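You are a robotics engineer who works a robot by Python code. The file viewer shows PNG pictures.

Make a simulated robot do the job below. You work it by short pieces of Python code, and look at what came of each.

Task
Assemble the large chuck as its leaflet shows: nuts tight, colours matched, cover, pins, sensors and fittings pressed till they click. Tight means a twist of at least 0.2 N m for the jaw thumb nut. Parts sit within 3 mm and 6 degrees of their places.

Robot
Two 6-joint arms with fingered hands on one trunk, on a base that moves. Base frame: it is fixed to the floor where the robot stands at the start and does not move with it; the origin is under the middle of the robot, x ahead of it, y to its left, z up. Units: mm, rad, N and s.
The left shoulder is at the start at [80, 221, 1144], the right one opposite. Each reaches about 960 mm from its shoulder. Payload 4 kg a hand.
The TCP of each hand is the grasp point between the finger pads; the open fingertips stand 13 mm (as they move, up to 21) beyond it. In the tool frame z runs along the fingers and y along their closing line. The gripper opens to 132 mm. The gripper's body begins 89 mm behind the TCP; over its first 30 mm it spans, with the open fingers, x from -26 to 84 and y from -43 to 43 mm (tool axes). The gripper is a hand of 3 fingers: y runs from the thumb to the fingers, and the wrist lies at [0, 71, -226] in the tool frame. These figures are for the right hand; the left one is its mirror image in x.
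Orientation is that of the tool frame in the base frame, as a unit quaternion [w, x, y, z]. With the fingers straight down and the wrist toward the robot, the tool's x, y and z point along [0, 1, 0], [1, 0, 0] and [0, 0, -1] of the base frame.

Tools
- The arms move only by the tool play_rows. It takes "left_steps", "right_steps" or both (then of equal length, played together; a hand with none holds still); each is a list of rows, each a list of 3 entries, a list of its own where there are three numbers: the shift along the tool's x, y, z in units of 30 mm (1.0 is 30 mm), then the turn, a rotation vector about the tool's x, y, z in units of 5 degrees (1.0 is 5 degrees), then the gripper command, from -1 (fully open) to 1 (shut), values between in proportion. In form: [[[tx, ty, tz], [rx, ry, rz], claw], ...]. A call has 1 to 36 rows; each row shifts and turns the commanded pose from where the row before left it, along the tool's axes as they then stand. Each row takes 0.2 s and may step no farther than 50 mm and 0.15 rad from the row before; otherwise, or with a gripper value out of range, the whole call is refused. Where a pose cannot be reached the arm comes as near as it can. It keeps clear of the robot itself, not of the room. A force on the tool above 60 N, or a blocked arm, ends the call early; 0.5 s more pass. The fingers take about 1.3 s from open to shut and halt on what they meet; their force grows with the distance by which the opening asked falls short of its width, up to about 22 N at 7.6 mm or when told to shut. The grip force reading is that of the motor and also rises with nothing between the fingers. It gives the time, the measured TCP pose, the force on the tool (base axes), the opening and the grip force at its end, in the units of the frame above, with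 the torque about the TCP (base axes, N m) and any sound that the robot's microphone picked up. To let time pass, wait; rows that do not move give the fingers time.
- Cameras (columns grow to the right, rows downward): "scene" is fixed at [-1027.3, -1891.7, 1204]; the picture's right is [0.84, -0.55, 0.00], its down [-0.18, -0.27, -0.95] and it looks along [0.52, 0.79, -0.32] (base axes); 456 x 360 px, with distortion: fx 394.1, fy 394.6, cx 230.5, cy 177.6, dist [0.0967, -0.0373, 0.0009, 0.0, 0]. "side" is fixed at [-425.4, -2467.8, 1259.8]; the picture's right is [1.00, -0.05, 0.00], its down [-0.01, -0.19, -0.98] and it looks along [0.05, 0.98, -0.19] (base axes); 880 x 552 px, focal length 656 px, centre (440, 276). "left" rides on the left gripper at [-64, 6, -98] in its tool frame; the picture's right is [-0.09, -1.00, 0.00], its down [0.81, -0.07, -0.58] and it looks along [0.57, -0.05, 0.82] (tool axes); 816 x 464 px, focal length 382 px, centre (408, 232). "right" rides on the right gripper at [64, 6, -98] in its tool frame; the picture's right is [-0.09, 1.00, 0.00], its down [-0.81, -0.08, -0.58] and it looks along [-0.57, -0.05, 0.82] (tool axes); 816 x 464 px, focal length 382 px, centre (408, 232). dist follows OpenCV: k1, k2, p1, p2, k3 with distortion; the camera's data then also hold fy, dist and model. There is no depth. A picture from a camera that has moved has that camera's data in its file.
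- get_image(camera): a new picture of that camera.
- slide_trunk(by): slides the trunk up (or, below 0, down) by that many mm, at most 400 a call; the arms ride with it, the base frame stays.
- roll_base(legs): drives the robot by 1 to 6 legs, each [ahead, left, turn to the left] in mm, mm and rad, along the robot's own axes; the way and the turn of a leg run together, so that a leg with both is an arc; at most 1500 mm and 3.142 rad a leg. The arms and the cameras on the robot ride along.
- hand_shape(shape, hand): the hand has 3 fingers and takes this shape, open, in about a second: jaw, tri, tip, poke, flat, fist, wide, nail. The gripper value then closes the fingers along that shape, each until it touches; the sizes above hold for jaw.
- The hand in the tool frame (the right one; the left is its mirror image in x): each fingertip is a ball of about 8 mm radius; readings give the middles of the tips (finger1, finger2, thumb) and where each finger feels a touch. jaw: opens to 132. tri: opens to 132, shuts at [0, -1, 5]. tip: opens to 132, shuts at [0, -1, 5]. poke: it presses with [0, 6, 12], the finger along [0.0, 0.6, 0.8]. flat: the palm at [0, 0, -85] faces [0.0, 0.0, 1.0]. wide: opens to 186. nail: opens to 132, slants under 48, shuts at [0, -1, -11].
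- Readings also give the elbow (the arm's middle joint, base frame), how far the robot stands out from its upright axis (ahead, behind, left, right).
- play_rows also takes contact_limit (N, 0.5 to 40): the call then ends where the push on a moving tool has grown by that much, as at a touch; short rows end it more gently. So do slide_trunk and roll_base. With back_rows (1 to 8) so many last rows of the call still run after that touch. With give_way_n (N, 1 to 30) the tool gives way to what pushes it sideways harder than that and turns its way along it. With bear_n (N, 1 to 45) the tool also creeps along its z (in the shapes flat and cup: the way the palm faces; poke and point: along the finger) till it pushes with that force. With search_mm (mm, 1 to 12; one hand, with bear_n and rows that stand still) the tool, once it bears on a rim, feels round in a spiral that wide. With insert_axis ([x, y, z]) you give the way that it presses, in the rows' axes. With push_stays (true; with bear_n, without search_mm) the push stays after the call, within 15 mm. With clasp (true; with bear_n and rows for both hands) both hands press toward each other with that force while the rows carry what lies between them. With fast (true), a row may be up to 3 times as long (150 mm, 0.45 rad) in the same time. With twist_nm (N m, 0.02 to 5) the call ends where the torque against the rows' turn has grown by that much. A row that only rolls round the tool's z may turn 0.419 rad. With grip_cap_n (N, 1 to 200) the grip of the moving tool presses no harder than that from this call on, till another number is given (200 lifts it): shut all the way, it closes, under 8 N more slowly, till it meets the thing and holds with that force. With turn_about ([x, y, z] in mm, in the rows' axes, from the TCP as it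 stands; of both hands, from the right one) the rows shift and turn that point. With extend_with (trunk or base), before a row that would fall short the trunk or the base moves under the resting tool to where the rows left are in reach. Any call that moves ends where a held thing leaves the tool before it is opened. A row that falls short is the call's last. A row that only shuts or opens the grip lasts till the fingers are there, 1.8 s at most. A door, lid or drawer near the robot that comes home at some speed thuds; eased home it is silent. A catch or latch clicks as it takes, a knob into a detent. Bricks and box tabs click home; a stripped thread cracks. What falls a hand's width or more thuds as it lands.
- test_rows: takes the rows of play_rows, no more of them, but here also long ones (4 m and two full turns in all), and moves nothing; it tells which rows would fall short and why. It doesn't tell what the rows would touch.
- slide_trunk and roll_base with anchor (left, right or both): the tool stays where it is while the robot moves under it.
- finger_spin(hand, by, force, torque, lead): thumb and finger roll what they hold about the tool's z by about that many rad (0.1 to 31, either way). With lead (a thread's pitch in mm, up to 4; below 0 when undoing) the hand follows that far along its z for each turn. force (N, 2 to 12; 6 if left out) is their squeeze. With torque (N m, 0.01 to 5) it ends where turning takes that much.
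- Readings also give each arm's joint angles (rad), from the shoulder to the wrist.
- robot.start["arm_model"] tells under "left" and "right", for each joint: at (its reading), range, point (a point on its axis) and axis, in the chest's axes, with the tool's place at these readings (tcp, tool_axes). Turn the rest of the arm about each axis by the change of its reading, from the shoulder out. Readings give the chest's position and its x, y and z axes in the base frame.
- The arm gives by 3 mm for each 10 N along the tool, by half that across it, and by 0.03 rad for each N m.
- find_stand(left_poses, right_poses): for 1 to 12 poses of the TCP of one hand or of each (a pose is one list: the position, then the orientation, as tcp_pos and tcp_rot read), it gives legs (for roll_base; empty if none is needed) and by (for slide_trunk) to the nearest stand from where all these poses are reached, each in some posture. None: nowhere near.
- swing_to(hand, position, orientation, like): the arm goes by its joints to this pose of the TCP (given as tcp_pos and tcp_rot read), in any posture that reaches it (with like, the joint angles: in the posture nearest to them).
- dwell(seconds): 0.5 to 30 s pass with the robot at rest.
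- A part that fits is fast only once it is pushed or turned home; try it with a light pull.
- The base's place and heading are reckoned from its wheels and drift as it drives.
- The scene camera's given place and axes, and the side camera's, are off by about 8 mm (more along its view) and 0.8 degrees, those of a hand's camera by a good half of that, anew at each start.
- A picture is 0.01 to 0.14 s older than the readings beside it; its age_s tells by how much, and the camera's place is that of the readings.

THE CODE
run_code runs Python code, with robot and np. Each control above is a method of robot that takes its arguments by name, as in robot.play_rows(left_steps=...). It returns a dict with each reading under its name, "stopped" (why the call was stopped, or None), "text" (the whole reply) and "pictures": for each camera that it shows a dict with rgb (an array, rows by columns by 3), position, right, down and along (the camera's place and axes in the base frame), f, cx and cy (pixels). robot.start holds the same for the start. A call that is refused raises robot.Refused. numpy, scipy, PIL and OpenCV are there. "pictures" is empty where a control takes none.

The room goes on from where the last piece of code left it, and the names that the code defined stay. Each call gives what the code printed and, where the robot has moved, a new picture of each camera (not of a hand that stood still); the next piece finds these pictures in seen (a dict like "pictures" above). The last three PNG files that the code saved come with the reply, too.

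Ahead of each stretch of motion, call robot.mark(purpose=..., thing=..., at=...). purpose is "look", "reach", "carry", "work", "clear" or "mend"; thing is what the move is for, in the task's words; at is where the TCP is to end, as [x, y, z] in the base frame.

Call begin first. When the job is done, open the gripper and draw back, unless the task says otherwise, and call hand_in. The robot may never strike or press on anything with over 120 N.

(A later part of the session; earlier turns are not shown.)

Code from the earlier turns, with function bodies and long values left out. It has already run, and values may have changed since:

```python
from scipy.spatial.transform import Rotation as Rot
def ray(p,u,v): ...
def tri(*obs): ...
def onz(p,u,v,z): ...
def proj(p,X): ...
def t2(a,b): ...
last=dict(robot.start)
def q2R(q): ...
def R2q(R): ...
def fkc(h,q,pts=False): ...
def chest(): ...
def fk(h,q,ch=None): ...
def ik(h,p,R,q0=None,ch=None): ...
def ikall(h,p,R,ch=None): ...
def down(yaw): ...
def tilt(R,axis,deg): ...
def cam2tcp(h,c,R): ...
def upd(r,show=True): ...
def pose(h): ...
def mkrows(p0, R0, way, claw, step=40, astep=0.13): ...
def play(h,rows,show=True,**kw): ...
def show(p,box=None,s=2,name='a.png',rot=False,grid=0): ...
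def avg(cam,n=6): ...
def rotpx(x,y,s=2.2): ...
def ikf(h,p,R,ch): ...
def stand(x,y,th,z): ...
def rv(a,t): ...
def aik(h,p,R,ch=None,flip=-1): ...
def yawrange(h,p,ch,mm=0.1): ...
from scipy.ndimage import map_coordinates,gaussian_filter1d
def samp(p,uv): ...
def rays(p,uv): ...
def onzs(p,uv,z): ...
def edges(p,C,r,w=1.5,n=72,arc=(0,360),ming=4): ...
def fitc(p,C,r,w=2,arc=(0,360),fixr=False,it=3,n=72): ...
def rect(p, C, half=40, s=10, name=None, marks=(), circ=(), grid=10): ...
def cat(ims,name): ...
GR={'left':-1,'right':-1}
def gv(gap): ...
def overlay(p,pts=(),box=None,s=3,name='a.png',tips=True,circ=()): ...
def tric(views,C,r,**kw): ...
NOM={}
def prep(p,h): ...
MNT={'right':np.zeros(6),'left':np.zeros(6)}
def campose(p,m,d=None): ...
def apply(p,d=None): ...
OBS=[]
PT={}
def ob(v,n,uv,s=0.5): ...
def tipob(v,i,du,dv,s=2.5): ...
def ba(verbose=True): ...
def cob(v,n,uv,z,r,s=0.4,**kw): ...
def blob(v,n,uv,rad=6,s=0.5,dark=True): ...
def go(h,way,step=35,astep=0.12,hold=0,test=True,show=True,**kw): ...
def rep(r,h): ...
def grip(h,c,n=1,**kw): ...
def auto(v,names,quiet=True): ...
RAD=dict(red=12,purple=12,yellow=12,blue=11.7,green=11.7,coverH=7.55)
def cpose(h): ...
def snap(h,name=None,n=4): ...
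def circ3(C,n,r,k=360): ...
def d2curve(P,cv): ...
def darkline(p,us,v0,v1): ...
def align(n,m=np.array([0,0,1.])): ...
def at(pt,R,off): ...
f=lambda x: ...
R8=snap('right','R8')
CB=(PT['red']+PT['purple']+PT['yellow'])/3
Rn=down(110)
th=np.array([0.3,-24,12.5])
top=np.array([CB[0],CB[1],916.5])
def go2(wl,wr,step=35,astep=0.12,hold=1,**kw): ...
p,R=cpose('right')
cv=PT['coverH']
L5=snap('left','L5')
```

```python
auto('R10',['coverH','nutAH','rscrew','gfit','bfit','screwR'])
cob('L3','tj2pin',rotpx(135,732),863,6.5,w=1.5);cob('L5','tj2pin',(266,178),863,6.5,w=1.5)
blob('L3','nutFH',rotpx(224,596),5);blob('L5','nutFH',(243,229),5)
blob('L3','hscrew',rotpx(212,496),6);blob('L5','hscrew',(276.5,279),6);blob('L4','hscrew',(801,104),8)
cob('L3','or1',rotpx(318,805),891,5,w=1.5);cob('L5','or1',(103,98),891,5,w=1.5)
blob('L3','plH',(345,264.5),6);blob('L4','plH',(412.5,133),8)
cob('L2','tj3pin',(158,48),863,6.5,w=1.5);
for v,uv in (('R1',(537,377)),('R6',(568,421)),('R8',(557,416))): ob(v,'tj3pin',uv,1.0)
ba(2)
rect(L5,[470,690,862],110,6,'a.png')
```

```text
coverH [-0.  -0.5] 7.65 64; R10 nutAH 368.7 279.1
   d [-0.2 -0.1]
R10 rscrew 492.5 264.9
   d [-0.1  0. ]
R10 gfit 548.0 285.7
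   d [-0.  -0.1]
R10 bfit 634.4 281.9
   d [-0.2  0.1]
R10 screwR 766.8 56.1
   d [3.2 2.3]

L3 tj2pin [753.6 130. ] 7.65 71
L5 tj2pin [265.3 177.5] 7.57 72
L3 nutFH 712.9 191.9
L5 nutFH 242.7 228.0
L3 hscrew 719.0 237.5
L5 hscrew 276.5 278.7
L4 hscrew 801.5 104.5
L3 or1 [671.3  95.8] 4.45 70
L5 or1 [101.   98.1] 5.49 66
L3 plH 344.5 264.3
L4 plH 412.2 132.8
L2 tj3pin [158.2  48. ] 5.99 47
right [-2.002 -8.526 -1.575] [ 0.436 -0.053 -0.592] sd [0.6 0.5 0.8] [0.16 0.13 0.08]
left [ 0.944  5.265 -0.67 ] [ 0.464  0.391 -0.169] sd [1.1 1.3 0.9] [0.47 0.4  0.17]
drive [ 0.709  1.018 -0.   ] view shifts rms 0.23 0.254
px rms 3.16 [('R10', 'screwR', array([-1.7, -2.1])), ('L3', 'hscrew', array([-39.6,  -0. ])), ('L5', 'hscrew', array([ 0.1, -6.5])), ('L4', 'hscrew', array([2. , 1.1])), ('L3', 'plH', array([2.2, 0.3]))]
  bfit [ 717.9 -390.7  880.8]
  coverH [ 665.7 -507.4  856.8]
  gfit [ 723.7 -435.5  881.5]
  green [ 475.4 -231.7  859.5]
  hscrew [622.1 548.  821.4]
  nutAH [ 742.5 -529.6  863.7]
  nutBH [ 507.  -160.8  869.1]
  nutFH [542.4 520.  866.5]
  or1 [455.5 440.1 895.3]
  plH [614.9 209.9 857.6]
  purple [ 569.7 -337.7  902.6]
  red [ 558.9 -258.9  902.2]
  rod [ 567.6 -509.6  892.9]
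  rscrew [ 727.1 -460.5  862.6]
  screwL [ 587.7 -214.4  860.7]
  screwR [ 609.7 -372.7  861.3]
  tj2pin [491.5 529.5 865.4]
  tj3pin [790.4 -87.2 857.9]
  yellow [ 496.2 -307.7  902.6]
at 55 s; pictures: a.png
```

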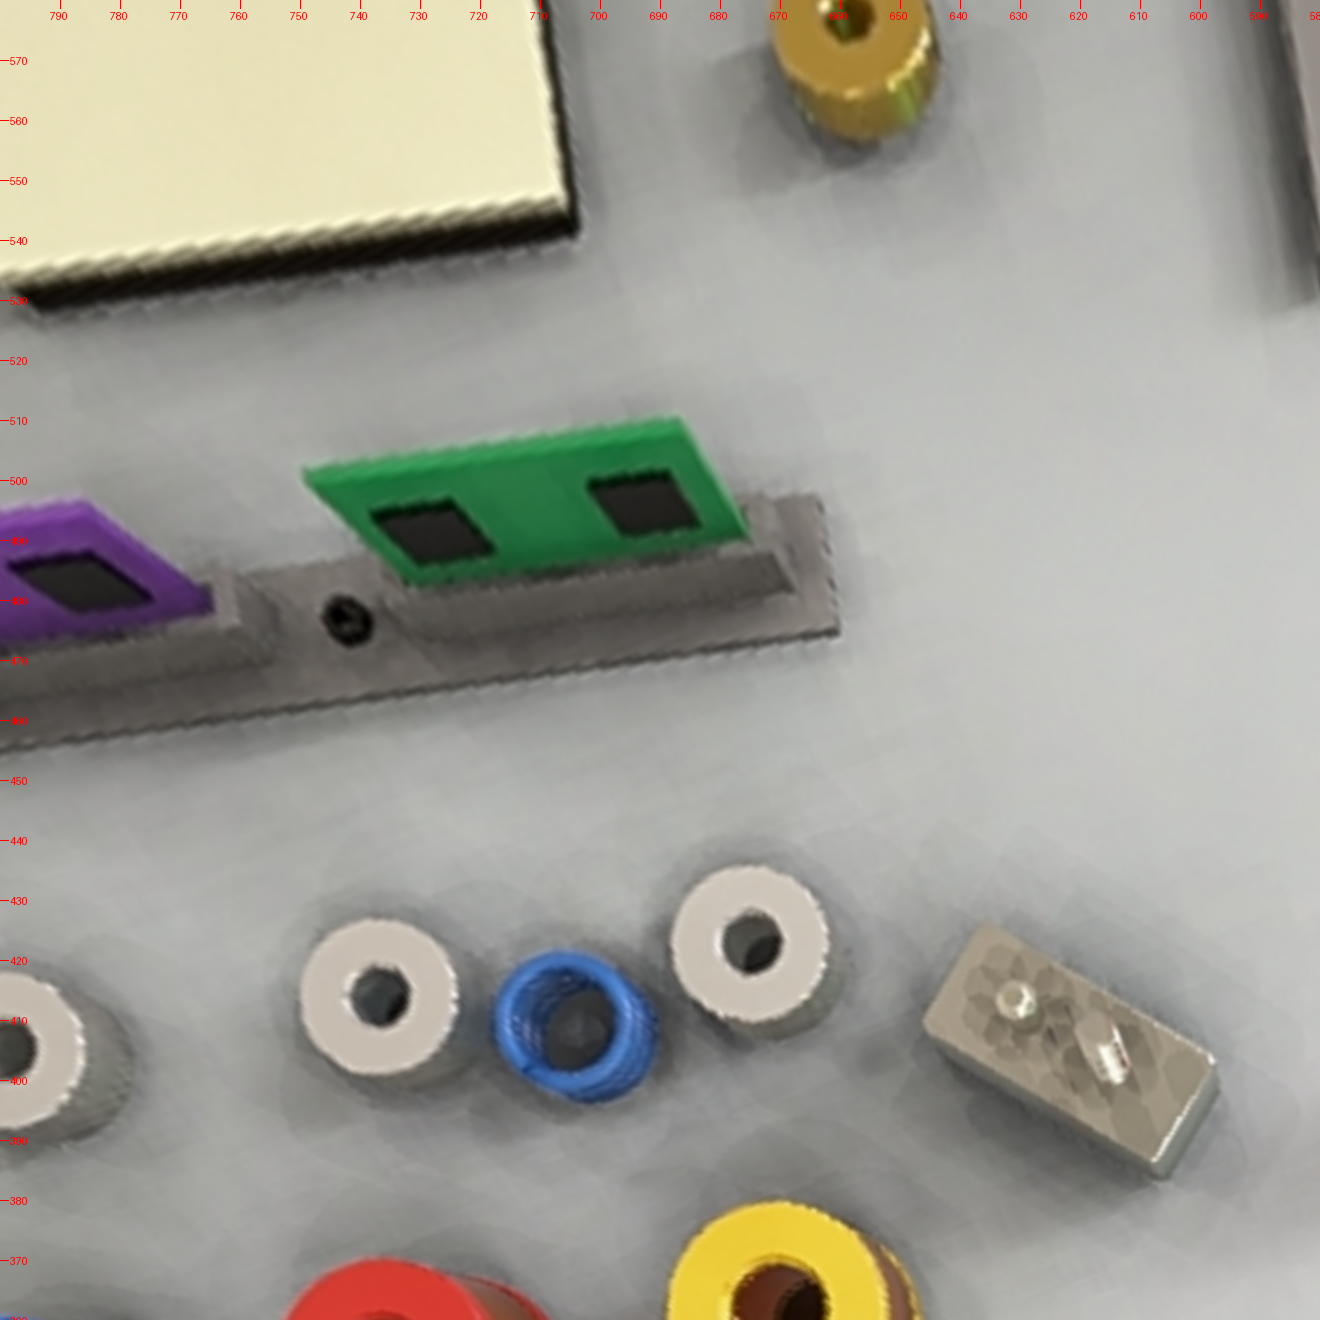

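```python
def rm(v,n): OBS[:]=[o for o in OBS if not(o[0]==v and o[1]==n)]
rm('L4','hscrew');rm('R10','screwR');PT.pop('hscrew')
blob('L4','hscrew2',(801,104),8);blob('L5','hscrew2',(208.5,267.5),6)
rm('L3','or1');rm('L5','or1')
ba(2)
c0=np.array(last['chest position'])
items={'spring':([407,704,866],[185,365,335]),'mj3':([405,621,868],[148,328]),'mj2':([405,460,868],[175,355]),'mj1':([424,382,868],[210,390]),'tj1':([430,293,865],[168,348]),'tj2':([475,523,865],[115,295]),
 'slotF':([584,-295,918],[98,278]),'slotL':([516,-267,918],[38,218]),'slotR':([526,-341,918],[158,338]),'slotF+':([584,-295,960],[98,278]),'slotL+':([516,-267,960],[38,218]),'slotR+':([526,-341,960],[158,338])}
for k,(p,ys) in items.items():
    for y in ys:
        print(k,y,[(z,round(aik('left',p,down(y),(np.array([c0[0],c0[1],z]),np.eye(3)))[1],2)) for z in (1400,1430,1460,1490,1520,1550,1580)])
```

```text
L4 hscrew2 801.5 104.5
L5 hscrew2 209.1 267.5
right [-1.784 -8.465 -1.642] [ 0.345 -0.091 -0.555] sd [0.5 0.5 0.8] [0.14 0.12 0.08]
left [-0.414  3.439 -0.185] [-0.107 -0.304 -0.064] sd [0.9 1.  0.9] [0.36 0.31 0.12]
drive [-0.133  0.258  0.001] view shifts rms 0.22 0.02
px rms 0.15 []
  bfit [ 717.9 -390.9  881.3]
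  coverH [ 665.6 -507.5  857.1]
  gfit [ 723.7 -435.6  881.9]
  green [ 475.5 -231.7  859.4]
  hscrew [598.9 551.  857.8]
  hscrew2 [609.8 491.2 855.2]
  nutAH [ 742.4 -529.8  864.1]
  nutBH [ 507.1 -160.5  868.8]
  nutFH [544.6 517.9 866.8]
  plH [617.7 203.8 855.6]
  purple [ 569.8 -337.8  902.6]
  red [ 559.  -258.8  902.1]
  rod [ 567.4 -509.6  893.3]
  rscrew [ 727.  -460.7  863. ]
  screwL [ 588.  -214.2  860.5]
  screwR [ 609.9 -372.9  861.2]
  tj2pin [493.8 527.9 864.8]
  tj3pin [789.6 -88.3 859.3]
  yellow [ 496.1 -307.7  902.6]
spring 185 [(1400, 0.52), (1430, 0.52), (1460, 0.52), (1490, 0.52), (1520, 0.52), (1550, -9), (1580, -9)]
spring 365 [(1400, 0.15), (1430, 0.25), (1460, 0.24), (1490, -9), (1520, -9), (1550, -9), (1580, -9)]
spring 335 [(1400, 0.38), (1430, 0.45), (1460, 0.53), (1490, 0.57), (1520, -9), (1550, -9), (1580, -9)]
mj3 148 [(1400, 0.11), (1430, 0.17), (1460, 0.24), (1490, 0.32), (1520, 0.4), (1550, 0.5), (1580, 0.42)]
mj3 328 [(1400, 0.29), (1430, 0.36), (1460, 0.42), (1490, 0.5), (1520, 0.57), (1550, 0.66), (1580, 0.68)]
mj2 175 [(1400, 0.37), (1430, 0.44), (1460, 0.51), (1490, 0.58), (1520, 0.65), (1550, 0.67), (1580, 0.67)]
mj2 355 [(1400, -0.19), (1430, -0.13), (1460, -0.06), (1490, 0.01), (1520, 0.09), (1550, 0.17), (1580, 0.25)]
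mj1 210 [(1400, 0.26), (1430, 0.28), (1460, 0.31), (1490, 0.34), (1520, 0.37), (1550, 0.41), (1580, 0.46)]
mj1 390 [(1400, -0.54), (1430, -0.45), (1460, -0.37), (1490, -0.28), (1520, -0.2), (1550, -0.11), (1580, -0.01)]
tj1 168 [(1400, 0.31), (1430, 0.4), (1460, 0.48), (1490, 0.57), (1520, 0.67), (1550, 0.75), (1580, 0.77)]
tj1 348 [(1400, -0.38), (1430, -0.3), (1460, -0.23), (1490, -0.15), (1520, -0.07), (1550, 0.01), (1580, 0.09)]
tj2 115 [(1400, -0.13), (1430, -0.06), (1460, 0.01), (1490, 0.09), (1520, 0.17), (1550, 0.26), (1580, 0.38)]
tj2 295 [(1400, 0.45), (1430, 0.52), (1460, 0.59), (1490, 0.66), (1520, 0.73), (1550, 0.8), (1580, 0.88)]
slotF 98 [(1400, 0.48), (1430, 0.51), (1460, 0.55), (1490, 0.59), (1520, 0.63), (1550, 0.69), (1580, 0.76)]
slotF 278 [(1400, -0.19), (1430, -0.09), (1460, 0.06), (1490, -9), (1520, -9), (1550, -9), (1580, -9)]
slotL 38 [(1400, 0.13), (1430, 0.19), (1460, 0.25), (1490, 0.32), (1520, 0.39), (1550, 0.46), (1580, 0.55)]
slotL 218 [(1400, 0.09), (1430, 0.15), (1460, 0.21), (1490, 0.28), (1520, 0.35), (1550, 0.43), (1580, 0.52)]
slotR 158 [(1400, 0.54), (1430, 0.58), (1460, 0.61), (1490, 0.66), (1520, 0.71), (1550, 0.77), (1580, 0.79)]
slotR 338 [(1400, -0.16), (1430, -0.06), (1460, 0.08), (1490, -9), (1520, -9), (1550, -9), (1580, -9)]
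slotF+ 98 [(1400, 0.43), (1430, 0.46), (1460, 0.5), (1490, 0.53), (1520, 0.57), (1550, 0.61), (1580, 0.67)]
slotF+ 278 [(1400, -0.3), (1430, -0.22), (1460, -0.13), (1490, -0.01), (1520, -9), (1550, -9), (1580, -9)]
slotL+ 38 [(1400, 0.05), (1430, 0.1), (1460, 0.16), (1490, 0.22), (1520, 0.29), (1550, 0.36), (1580, 0.43)]
slotL+ 218 [(1400, 0.01), (1430, 0.07), (1460, 0.13), (1490, 0.19), (1520, 0.25), (1550, 0.32), (1580, 0.4)]
slotR+ 158 [(1400, 0.49), (1430, 0.53), (1460, 0.56), (1490, 0.6), (1520, 0.64), (1550, 0.69), (1580, 0.74)]
slotR+ 338 [(1400, -0.28), (1430, -0.2), (1460, -0.11), (1490, 0.01), (1520, -9), (1550, -9), (1580, -9)]
at 55 s; pictures: none, as the robot has not moved
```

```python
print([(y,aik('left',[407,704,866],down(y))) for y in (335,345,350)])
robot.mark(purpose='reach',thing='spring (left hand) and cover (right hand)',at=[407,704,866])
r=upd(robot.hand_shape(shape='tip',hand='left'));print(last['left_fingertips'],last['left_tcp_pos'])
r=upd(robot.hand_shape(shape='nail',hand='right'));print(last['right_fingertips'],last['right_tcp_pos'])
cv=PT['coverH']
r=go2([([405,700,925],down(340),gv(38))],[([cv[0],cv[1],890],down(100),gv(50))],step=25,hold=3)
print(last['left_fingertips'],last['right_fingertips'])
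L6=snap('left','L6');R11=snap('right','R11')
```

```text
[(335, (array([ 1.109,  0.682,  0.   ,  0.608, -0.715, -1.373, -1.367]), 0.5728155581934489)), (345, (array([ 1.111,  0.781,  0.   ,  0.42 , -0.693, -1.411, -1.183]), 0.38557358877332454)), (350, (None, -9))]
t 55.8 stopped: None
[[-12.3, 73.3, 4.6], [12.0, 73.8, 5.7], [-0.3, -75.4, 4.2]] [393.1, 608.5, 1020.2]
t 56.7 stopped: None
[[12.0, 73.8, 5.7], [-11.7, 73.5, 6.2], [0.1, -75.3, 5.0]] [655.3, -508.3, 930.5]
t=59.5 left [404.8 700.2 923.7] yaw 339.8 z [-0.    -0.005] F [0.8, -1.0, 0.0] T [0.0, 0.0, 0.02] gap 37.6 gf 0.0 stopped: None
t=59.5 right [ 665.7 -505.9  890.7] yaw 100.1 z [ 0.001 -0.004] F [-0.6, 0.0, 0.2] T [-0.03, 0.0, 0.02] gap 50.1 gf 0.2 stopped: None
[[-11.9, 26.8, 4.6], [12.4, 27.7, 4.9], [0.5, -28.0, 3.7]] [[11.9, 32.8, -8.7], [-12.4, 32.7, -9.1], [0.1, -33.6, -9.7]]
at 59 s; pictures: scene, right, left, side
```

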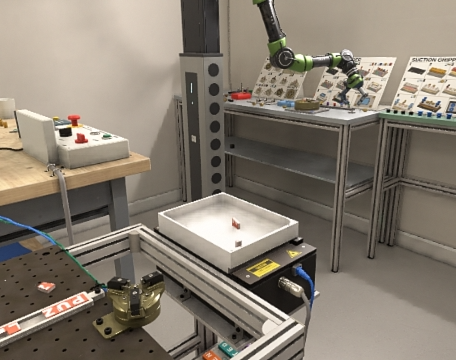

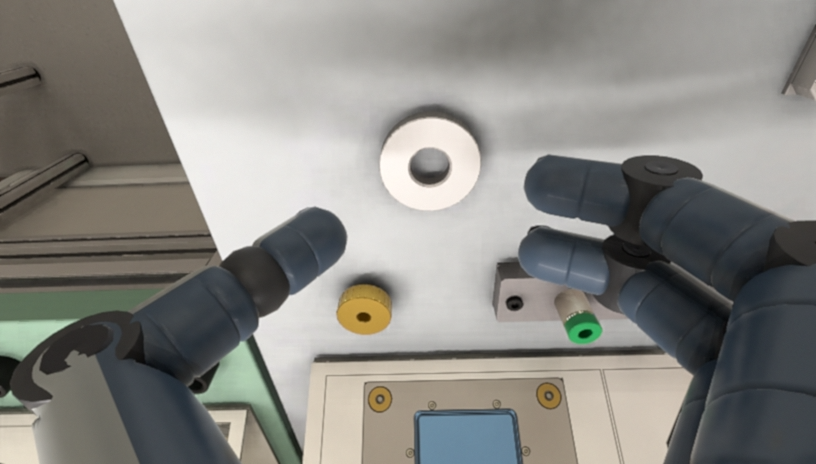

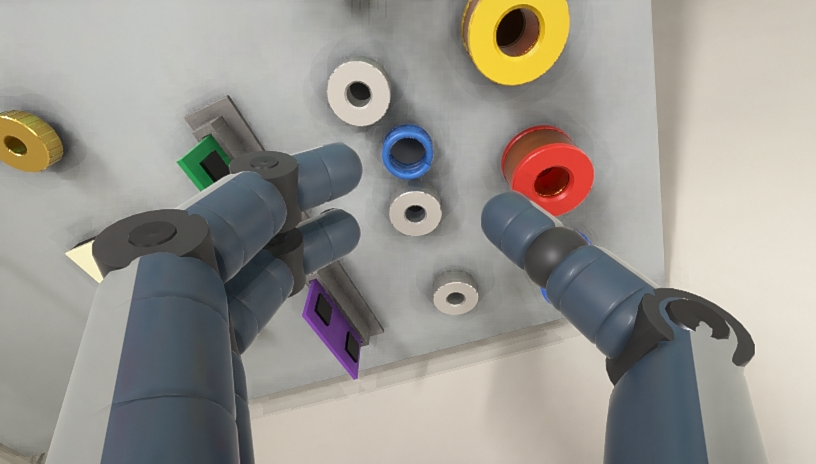

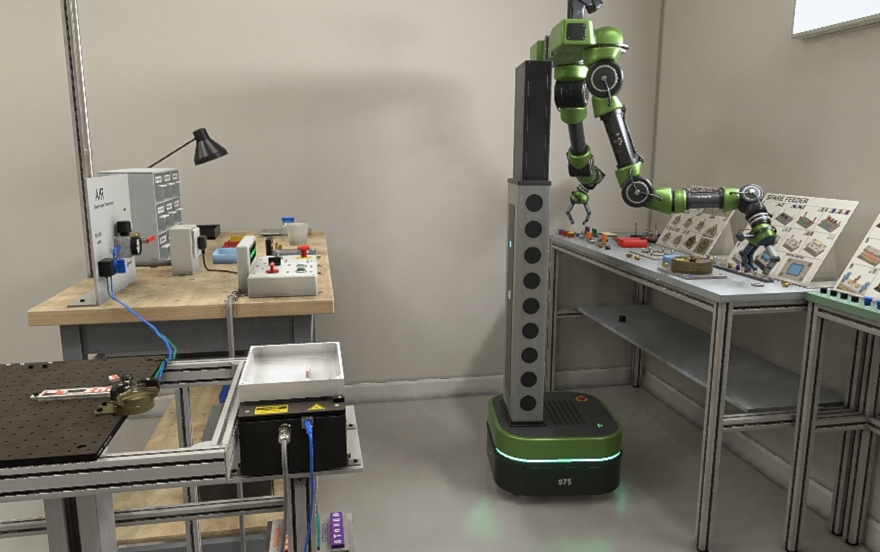

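```python
auto('R11',['coverH','nutAH','rscrew','gfit'])
for n,a,b,r,z in [('sn1',(485.5,159.5),(358,94),13,863),('sn2',(564.5,177),(415,214),13,863),('sn3',(641,192),(455,298),13,863),('spY',(522.5,71.5),(516.5,30),18.5,875),('spR',(618,96.5),(551,179),18.5,875),('spring',(531.5,157.5),(407.5,153),11,864),('nutG',(392.5,297),(15,145),13,863)]:
    X,_=tri((L5,*a),(L6,*b));cob('L5',n,a,X[2],r,w=1.5);cob('L6',n,b,X[2],r,w=1.5)
for n in ('sn1','sn2','sn3','spY','spR','spring','nutG'): PT.pop(n,None)
ba(1)
for n in ('sn1','sn2','sn3','spY','spR','spring','nutG','tj2pin','nutFH'): print(n,PT[n].round(1))
rect(L6,PT['spring'],55,10,'a.png',marks=[PT['spring']],circ=[(PT['spring'],11)])
overlay(L6,box=(280,50,560,260),s=5,name='b.png')
```

```text
coverH [2.4 0.2] 7.66 62; R11 nutAH 363.3 316.7
   d [1.9 0.5]
R11 rscrew 514.2 302.3
   d [2.1 0.3]
R11 gfit 584.7 333.4
   d [2.2 0.3]

L5 sn1 [485.1 160.1] 12.67 67
L6 sn1 [358.2  94.5] 12.29 72
L5 sn2 [564.9 177.4] 12.8 72
L6 sn2 [414.9 213.9] 12.66 71
L5 sn3 [640.9 193.6] 13.12 61
L6 sn3 [455.2 298.4] 13.32 68
L5 spY [522.8  73.6] 17.6 67
L6 spY [517.7  32.5] 17.27 38
L5 spR [617.5  97.2] 17.37 50
L6 spR [550.  182.7] 17.87 49
L5 spring [531.7 159. ] 11.28 65
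L6 spring [407.1 155.6] 11.02 60
L5 nutG [391.8 298.1] 13.17 65
L6 nutG [ 15.3 144.6] 12.89 45
right [-1.812 -8.548 -1.629] [ 0.374 -0.039 -0.588] sd [0.5 0.5 0.7] [0.12 0.12 0.07]
left [ 0.449  2.997 -0.562] [ 0.302 -0.476 -0.133] sd [0.8 0.9 0.8] [0.19 0.24 0.09]
drive [0.122 0.444 0.001] view shifts rms 0.23 0.018
px rms 0.14 []
sn1 [423.6 672.8 863.4]
sn2 [415.7 734.8 861.7]
sn3 [407.3 796.7 861.3]
spY [361.3 664.6 874.8]
spR [353.2 727.5 872.6]
spring [411.3 703.6 862.8]
nutG [576.  654.4 864.7]
tj2pin [493.1 526.8 864.3]
nutFH [543.9 516.8 866. ]
at 59 s; pictures: a.png, b.png
```

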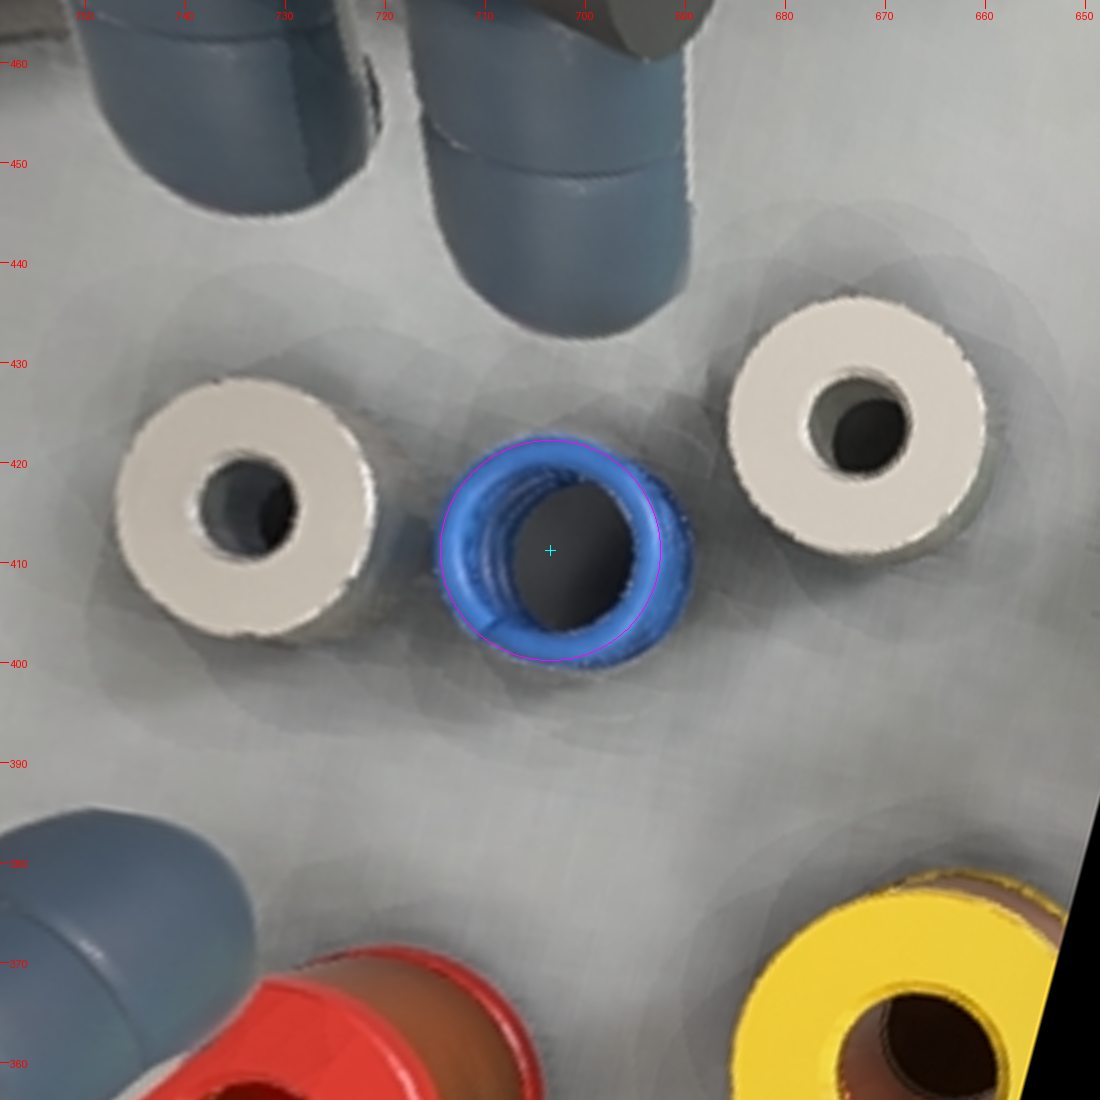

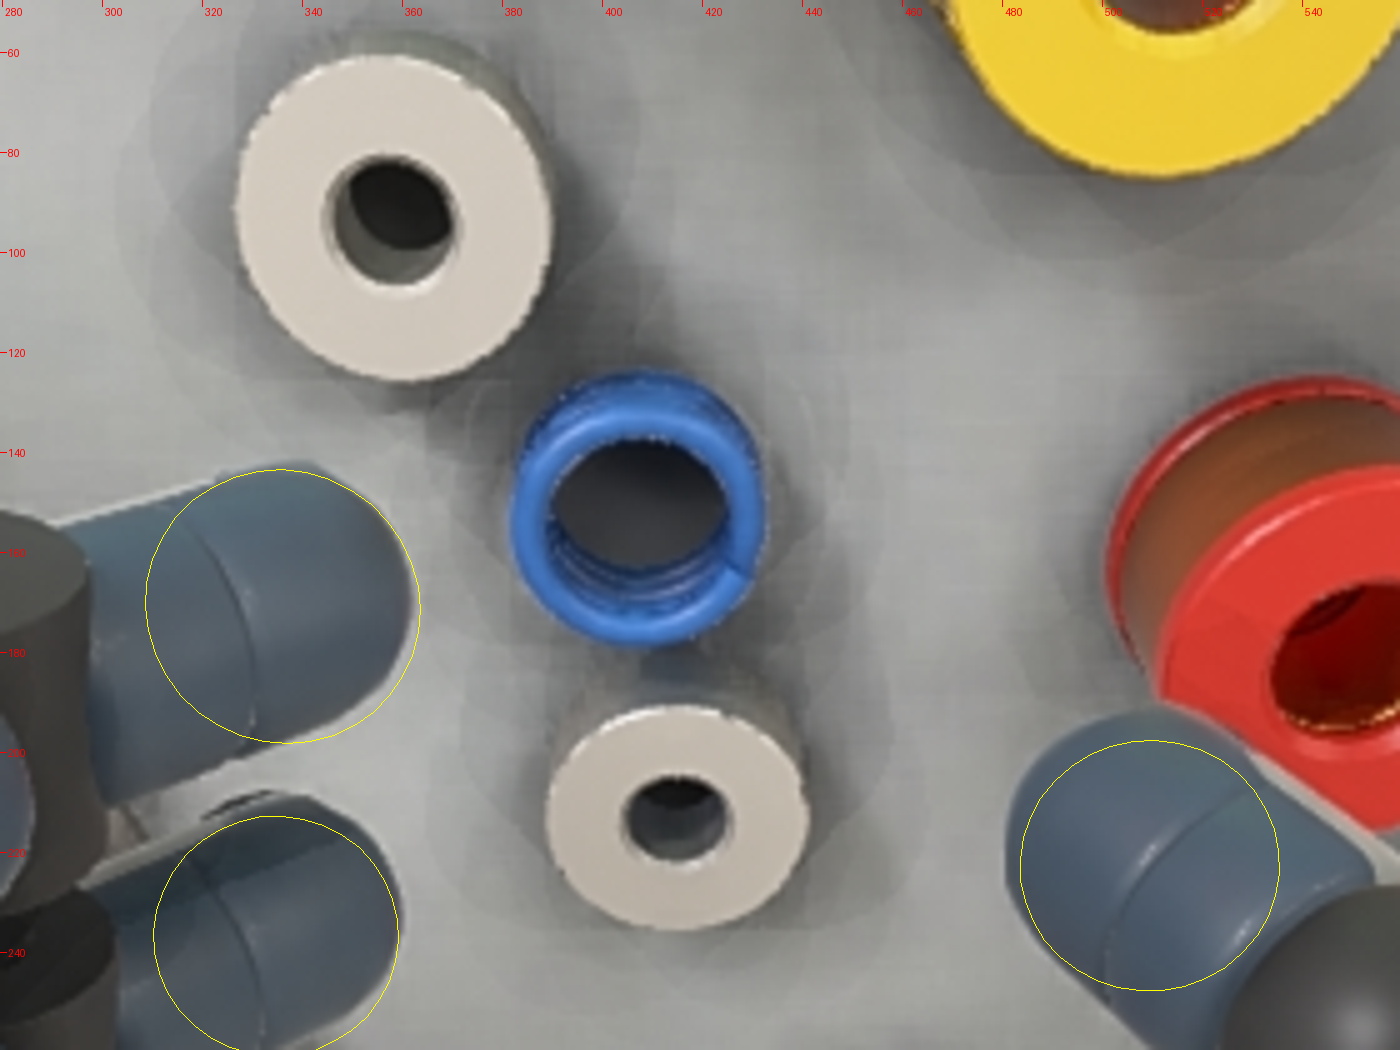

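```python
sp=PT['spring'].copy();Rn=down(366);tg=sp-Rn@[0,1.75,0];tg[2]=865
p,R=cpose('left')
rows=mkrows(p,R,[(tg+[0,0,22],Rn,gv(29)),(tg,Rn)],GR['left'],step=12)
print(robot.test_rows(left_steps=rows)['text']);print(last['chest position'])
for z in (1450,1455,1460,1465): print(z,aik('left',tg,Rn,(np.array([c0[0],c0[1],z]),np.eye(3))))
```

```text
left hand would fall short: row 4, 5, 6 (row 4: the arm is stretched; short by 4.0 mm and 0.035 rad; the last pose is in reach with the trunk moved by -50.0 mm; with extend_with the robot looks for a place from which the rows are in reach)
left fingertips at the last pose, as now bent (base frame): [[437.0, 694.0, 860.0], [435.0, 718.0, 860.0], [381.0, 700.0, 861.0]]
[133.1, -68.6, 1489.6]
1450 (array([ 1.122,  0.848,  0.   ,  0.41 , -0.583, -1.658, -0.949]), 0.3495270452625543)
1455 (array([ 1.122,  0.886,  0.   ,  0.318, -0.581, -1.613, -0.919]), 0.2835000875249746)
1460 (None, -9)
1465 (None, -9)
at 59 s; pictures: scene, side
```

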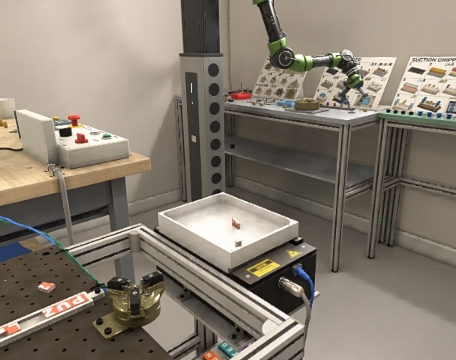

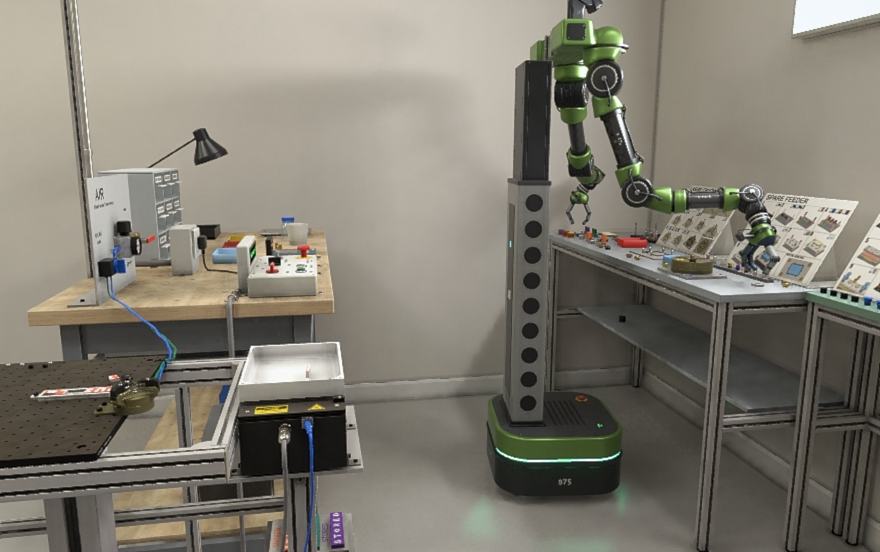

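```python
robot.mark(purpose='reach',thing='spring',at=tg.tolist())
r=go('left',[([tg[0],tg[1],932],Rn,gv(30))],astep=0.12,hold=1)
r=upd(robot.slide_trunk(by=-48,anchor='right'));rep(r,'left');rep(r,'right');print(last['chest position'],last['left_fingertips'])
L7=snap('left','L7')
RAD.update(sn1=12.6,sn2=12.7,sn3=13,spring=11.1)
auto('L7',['sn1','sn2','sn3','spring']);ba(0);print(PT['spring'])
def tpose(p): 
    Rc=np.c_[p['right'],p['down'],p['along']];h=p['h'];Rt=Rc@(NOM[h][1]@Rot.from_rotvec(MNT[h][3:]).as_matrix()).T
    return p['position']-Rt@(NOM[h][0]+MNT[h][:3]),Rt
t,R=tpose(L7);print(t,R.T@(PT['spring']-t))
```

```text
t=60.7 left [409.5 703.6 931.7] yaw 5.8 z [-0.002  0.002] F [-0.1, 0.0, 0.2] T [-0.01, 0.01, 0.02] gap 30.5 gf 0.1 stopped: None
t 62.2 stopped: None
t=62.2 left [408.2 703.  885.5] yaw 5.8 z [-0.004  0.002] F [0.6, 0.1, 0.2] T [-0.01, -0.03, 0.03] gap 30.4 gf 0.1 stopped: None
t=62.2 right [ 665.3 -505.8  891.2] yaw 100.1 z [ 0.001 -0.004] F [0.9, -0.3, -0.6] T [-0.01, 0.01, 0.0] gap 50.1 gf 0.0 stopped: None
[131.9, -68.8, 1442.6] [[-12.5, 23.2, 4.6], [11.6, 22.4, 4.7], [0.3, -23.1, 3.7]]
sn1 [-0.4 -0.7] 12.83 72; sn2 [0.6 1. ] 13.11 57; sn3 [0.7 1.8] 13.14 69; spring [0.3 0.9] 11.39 50; 
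[411.171 703.153 864.213]
[408.134 703.115 885.314] [-0.322  3.095 21.09 ]
at 62 s; pictures: scene, left, side
```

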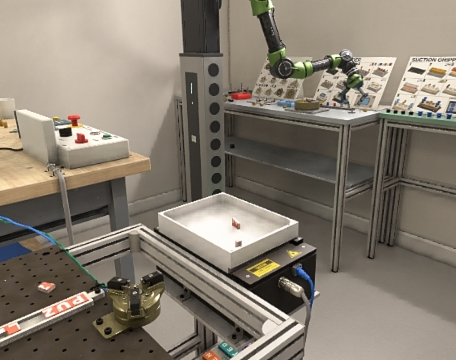

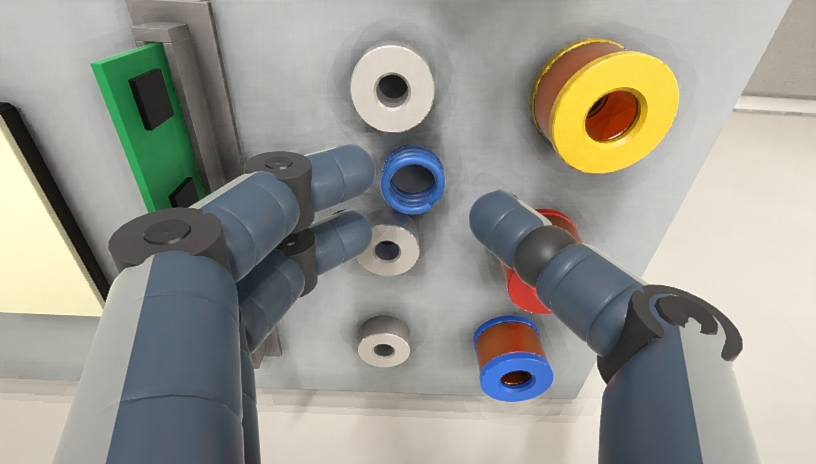

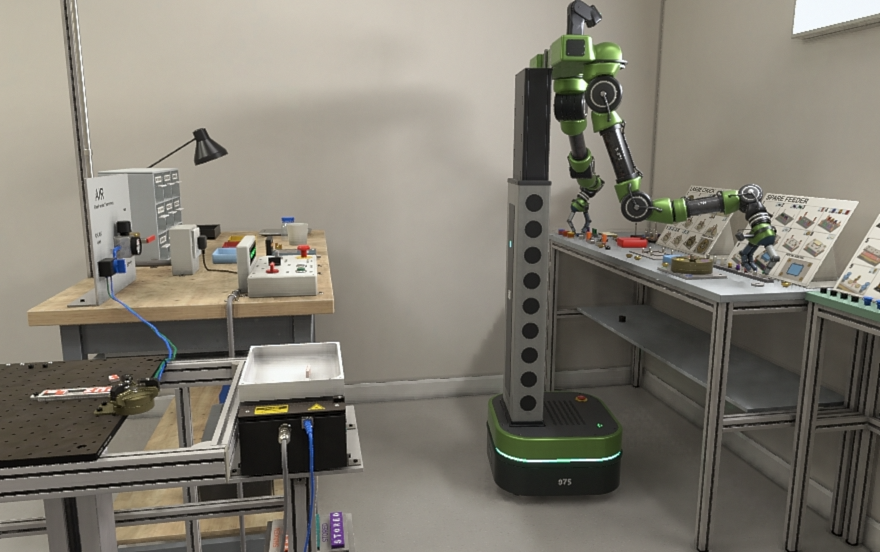

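```python
def rel(h,d,n=None,c=None,step=5,hold=0,**kw):
    d=np.array(d,float);n=n or int(np.ceil(np.linalg.norm(d)/step));c=GR[h] if c is None else c
    r=play(h,[[(d/n/30).tolist(),[0,0,0],c]]*n+[[[0,0,0],[0,0,0],c]]*hold,**kw);GR[h]=c;return r
r=rel('left',[-0.3,1.3,20.5],step=5,contact_limit=4)
r=grip('left',1,grip_cap_n=6)
L8=snap('left','L8')
```

```text
t=63.7 left [411.7 702.2 865.4] yaw 5.9 z [-0.002  0.003] F [0.4, 0.7, 0.5] T [0.0, 0.0, -0.03] gap 30.3 gf 0.0 stopped: None
   | left_touch: [[-13.6, 22.1, 14.6], -, -]
t=65.2 left [410.9 703.2 864.8] yaw 6.0 z [-0.001  0.004] F [2.1, 1.1, 2.2] T [0.01, -0.04, 0.01] gap 14.3 gf 6.0 stopped: None
   | left_touch: [[-10.9, 10.0, 6.7], [8.2, 12.3, 8.8], [0.4, -10.6, 3.9]]
   tips [[-12.3, 13.1, 4.4], [12.5, 15.5, 5.1], [-0.1, -16.0, 3.8]]
at 65 s; pictures: scene, left, side
```

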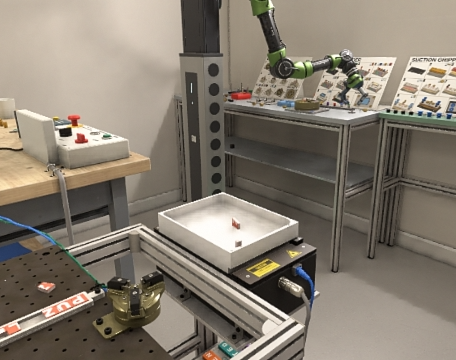

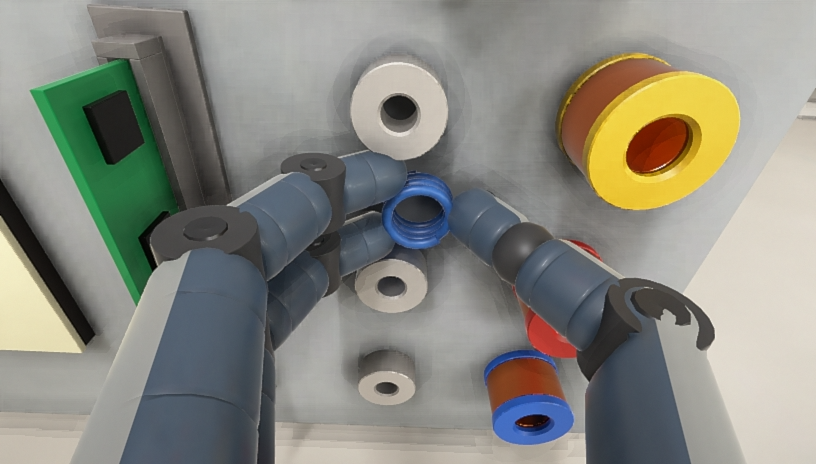

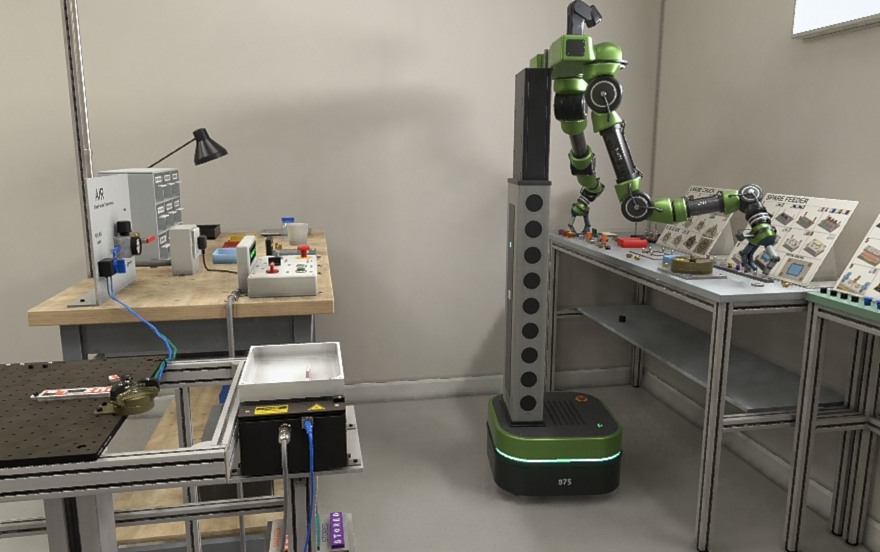

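```python
def shoulder(h):
    c,C=chest();return c+C@np.array([78,221 if h=='left' else -221,0])
def yawof(R): return np.degrees(np.arctan2(R[1,1],R[0,1]))
def arcway(h,p0,y0,p1,y1,n=12,dip=0,zmid=None):
    s=shoulder(h)[:2];a0,a1=[np.arctan2(p[1]-s[1],p[0]-s[0]) for p in (p0,p1)];r0,r1=[np.hypot(*(np.array(p[:2])-s)) for p in (p0,p1)]
    W=[]
    for t in np.linspace(0,1,n+1)[1:]:
        b=np.sin(np.pi*t);a=a0+(a1-a0)*t;r=r0+(r1-r0)*t-dip*b;z=p0[2]+(p1[2]-p0[2])*t
        if zmid is not None: z+=(zmid-(p0[2]+p1[2])/2)*b**0.6 if b>1e-6 else 0
        W.append((np.array([s[0]+r*np.cos(a),s[1]+r*np.sin(a),z]),down(y0+(y1-y0)*t)))
    return W
def margins(h,W): return [round(aik(h,w[0],w[1])[1],2) for w in W]
def chunks(h,W,step=48,astep=0.145,hold=1,**kw):
    rows=mkrows(*cpose(h),W,GR[h],step,astep);rows+=[[[0,0,0],[0,0,0],rows[-1][2]]]*hold;print(len(rows),'rows')
    if len(rows)<=36:
        t=robot.test_rows(**{h+'_steps':rows})['text']
        if 'fall short' in t: print(t);raise RuntimeError('short')
    for i in range(0,len(rows),36):
        r=play(h,rows[i:i+36],False,**kw)
        if r['stopped']: break
    GR[h]=rows[-1][2];rep(r,h);return r
p,R=cpose('left');CB=(PT['red']+PT['purple']+PT['yellow'])/3
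Rn=down(190);tg=CB-Rn@[0,1.5,0];tg[2]=945
W=[(p+[0,0,14],R,None,7),(p+[0,0,55],R,None,22)]+arcway('left',p+[0,0,55],366,tg,190,n=26,dip=120,zmid=965)
print(margins('left',W),[round(np.linalg.norm(a[0]-b[0])) for a,b in zip(W,W[1:])])
robot.mark(purpose='carry',thing='spring',at=[float(tg[0]),float(tg[1]),917])
r=chunks('left',W,step=49.5);print(last['left_fingertips'])
L9=snap('left','L9')
```

```text
[0.24, 0.11, 0.05, 0.02, 0.0, -0.01, -0.02, -0.03, -0.03, -0.02, -0.02, -0.01, 0.0, 0.02, 0.03, 0.05, 0.07, 0.09, 0.12, 0.14, 0.17, 0.2, 0.24, 0.27, 0.31, 0.35, 0.39, 0.45] [41, 51, 50, 48, 47, 45, 44, 43, 42, 40, 40, 39, 38, 38, 38, 38, 38, 39, 39, 40, 41, 42, 43, 45, 46, 47, 49]
33 rows
left hand would fall short: row 11 (row 11: joint 5 at its end (1 is at the shoulder); short by 47.0 mm and 0.105 rad; another posture of the arm reaches the last pose; with extend_with the robot looks for a place from which the rows are in reach)
left fingertips at the last pose, as now bent (base frame): [[530.0, -292.0, 939.0], [532.0, -316.0, 939.0], [561.0, -299.0, 940.0]]
Traceback (most recent call last):
  File "code43", line 28, in <module>
    r=chunks('left',W,step=49.5);print(last['left_fingertips'])
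  File "code43", line 18, in chunks
    if 'fall short' in t: print(t);raise RuntimeError('short')
                                   ^^^^^^^^^^^^^^^^^^^^^^^^^^^
RuntimeError: short
at 65 s; pictures: scene, side
```

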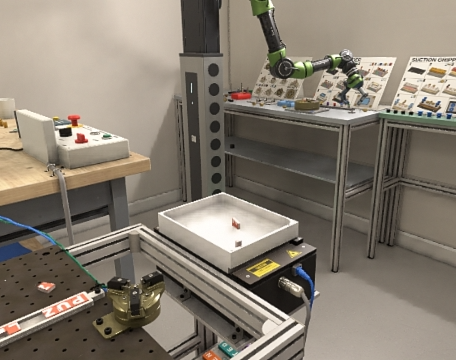

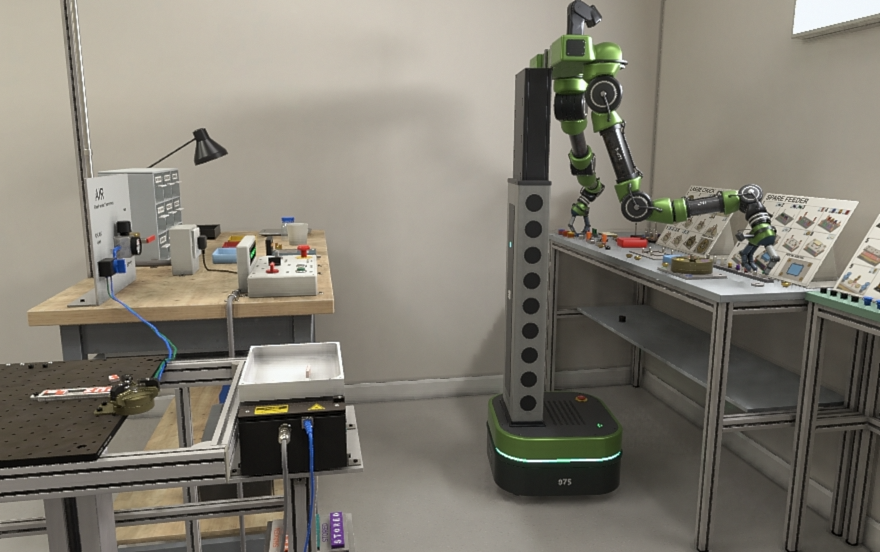

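```python
from scipy.ndimage import maximum_filter1d
def plan(h,p0,y0,p1,y1,dip=0,zmid=None,ease=1.0,mm=0.12,N=120,step=46,astep=0.14):
    s=shoulder(h)[:2];a0,a1=[np.arctan2(p[1]-s[1],p[0]-s[0]) for p in (p0,p1)];r0,r1=[np.hypot(*(np.array(p[:2])-s)) for p in (p0,p1)]
    ts=np.linspace(0,1,N+1);P=[];Y=[];AX=[];need=[]
    for t in ts:
        b=max(0,np.sin(np.pi*t));a=a0+(a1-a0)*t;r=r0+(r1-r0)*t-dip*b;z=p0[2]+(p1[2]-p0[2])*t
        if zmid is not None: z+=(zmid-(p0[2]+p1[2])/2)*b
        te=1-(1-t)**ease if ease>=1 else t**(1/ease)
        rel_=(y0-np.degrees(a0))+((y1-np.degrees(a1))-(y0-np.degrees(a0)))*te
        P.append(np.array([s[0]+r*np.cos(a),s[1]+r*np.sin(a),z]));Y.append(rel_+np.degrees(a));AX.append(np.array([np.sin(a),-np.cos(a),0]))
        for d in range(0,60,2):
            if aik(h,P[-1],rv(AX[-1],np.radians(d))@down(Y[-1]))[1]>mm: break
        need.append(d if d<58 else 0)
    need=np.array(need,float);tl=gaussian_filter1d(maximum_filter1d(need,13),5)*np.clip(np.minimum(ts,1-ts)*10,0,1)
    F=[(P[i],rv(AX[i],np.radians(tl[i]))@down(Y[i])) for i in range(N+1)]
    W=[];k=0
    for i in range(1,N+1):
        if i==N or np.linalg.norm(F[i+1][0]-F[k][0])>step or Rot.from_matrix(F[k][1].T@F[i+1][1]).magnitude()>astep: W.append(F[i]);k=i
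    print('tilt max',tl.max().round(),'min margin',min(margins(h,W)),'n',len(W))
    return W
p,R=cpose('left')
W=[(p+[0,0,14],R,None,7),(p+[0,0,50],R,None,20)]+plan('left',p+[0,0,50],366,tg,190,dip=150,zmid=955,ease=2)
r=chunks('left',W,step=49.5,astep=0.149);print(last['left_fingertips'])
L9=snap('left','L9')
```

```text
tilt max 10.0 min margin 0.1 n 29
34 rows
t=73.0 left [ 545.  -300.7  944.2] yaw 190.2 z [-0.001  0.006] F [-1.1, 0.6, 0.1] T [0.02, -0.01, 0.01] gap 15.4 gf 4.4 stopped: None
   | left_touch: [[-7.0, 8.6, 5.2], [7.1, 11.2, 4.6], [1.4, -9.7, 3.8]]
[[-12.3, 13.1, 4.4], [11.6, 15.0, 6.6], [-0.3, -17.1, 2.3]]
at 73 s; pictures: scene, left, side
```

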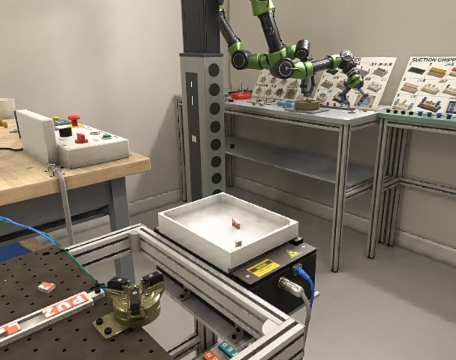

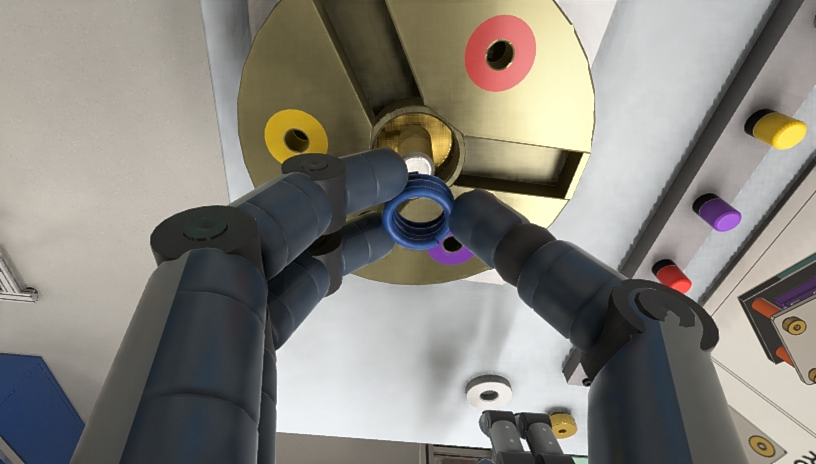

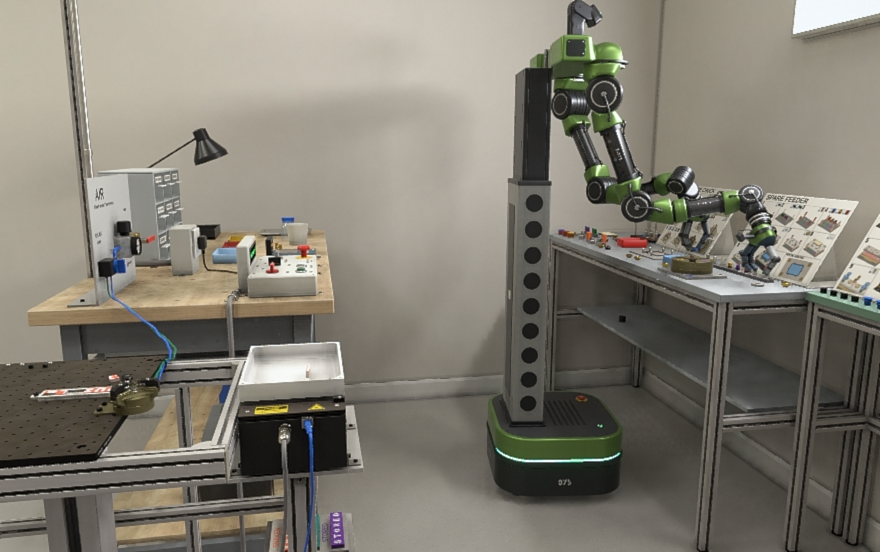

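```python
auto('L9',['red','yellow','coverH']);ba(1)
CB=(PT['red']+PT['purple']+PT['yellow'])/3;t,R=tpose(L9);print(CB,t)
f=fitc(L9,t+R@[0,1.5,0.5],11.2,w=2);print(f['C'],f['r'],f['n'],R.T@(f['C']-t))
sc=f['C']
cat([overlay(L9,[[CB[0],CB[1],916.5]],box=(360,90,480,260),s=7,circ=[(CB,17),([CB[0],CB[1],916.5],6),(sc,11.2),(sc,8.2),(sc-[0,0,12],11.2)],tips=False,name=None),overlay(L8,box=(360,90,480,260),s=7,tips=False,name=None)],'a.png')
```

```text
red [ 6.4 -9.7] 11.92 72; yellow [ 2.1 -8.1] 12.04 55; coverH [ 1.  -1.9] 7.36 57; 
right [-2.007 -7.88  -1.039] [ 0.259 -0.098 -0.551] sd [0.5 0.5 0.6] [0.12 0.11 0.07]
left [1.207 3.873 0.042] [ 0.25  -0.25  -0.149] sd [0.6 0.6 0.7] [0.14 0.15 0.07]
drive [-0.066  0.662  0.001] view shifts rms 0.33 0.017
px rms 0.15 []
[ 542.052 -300.555  901.615] [ 545.015 -302.323  944.164]
[ 543.315 -302.622  943.665] 9.62747855366751 48 [-0.003  1.726  0.5  ]
at 73 s; pictures: a.png
```

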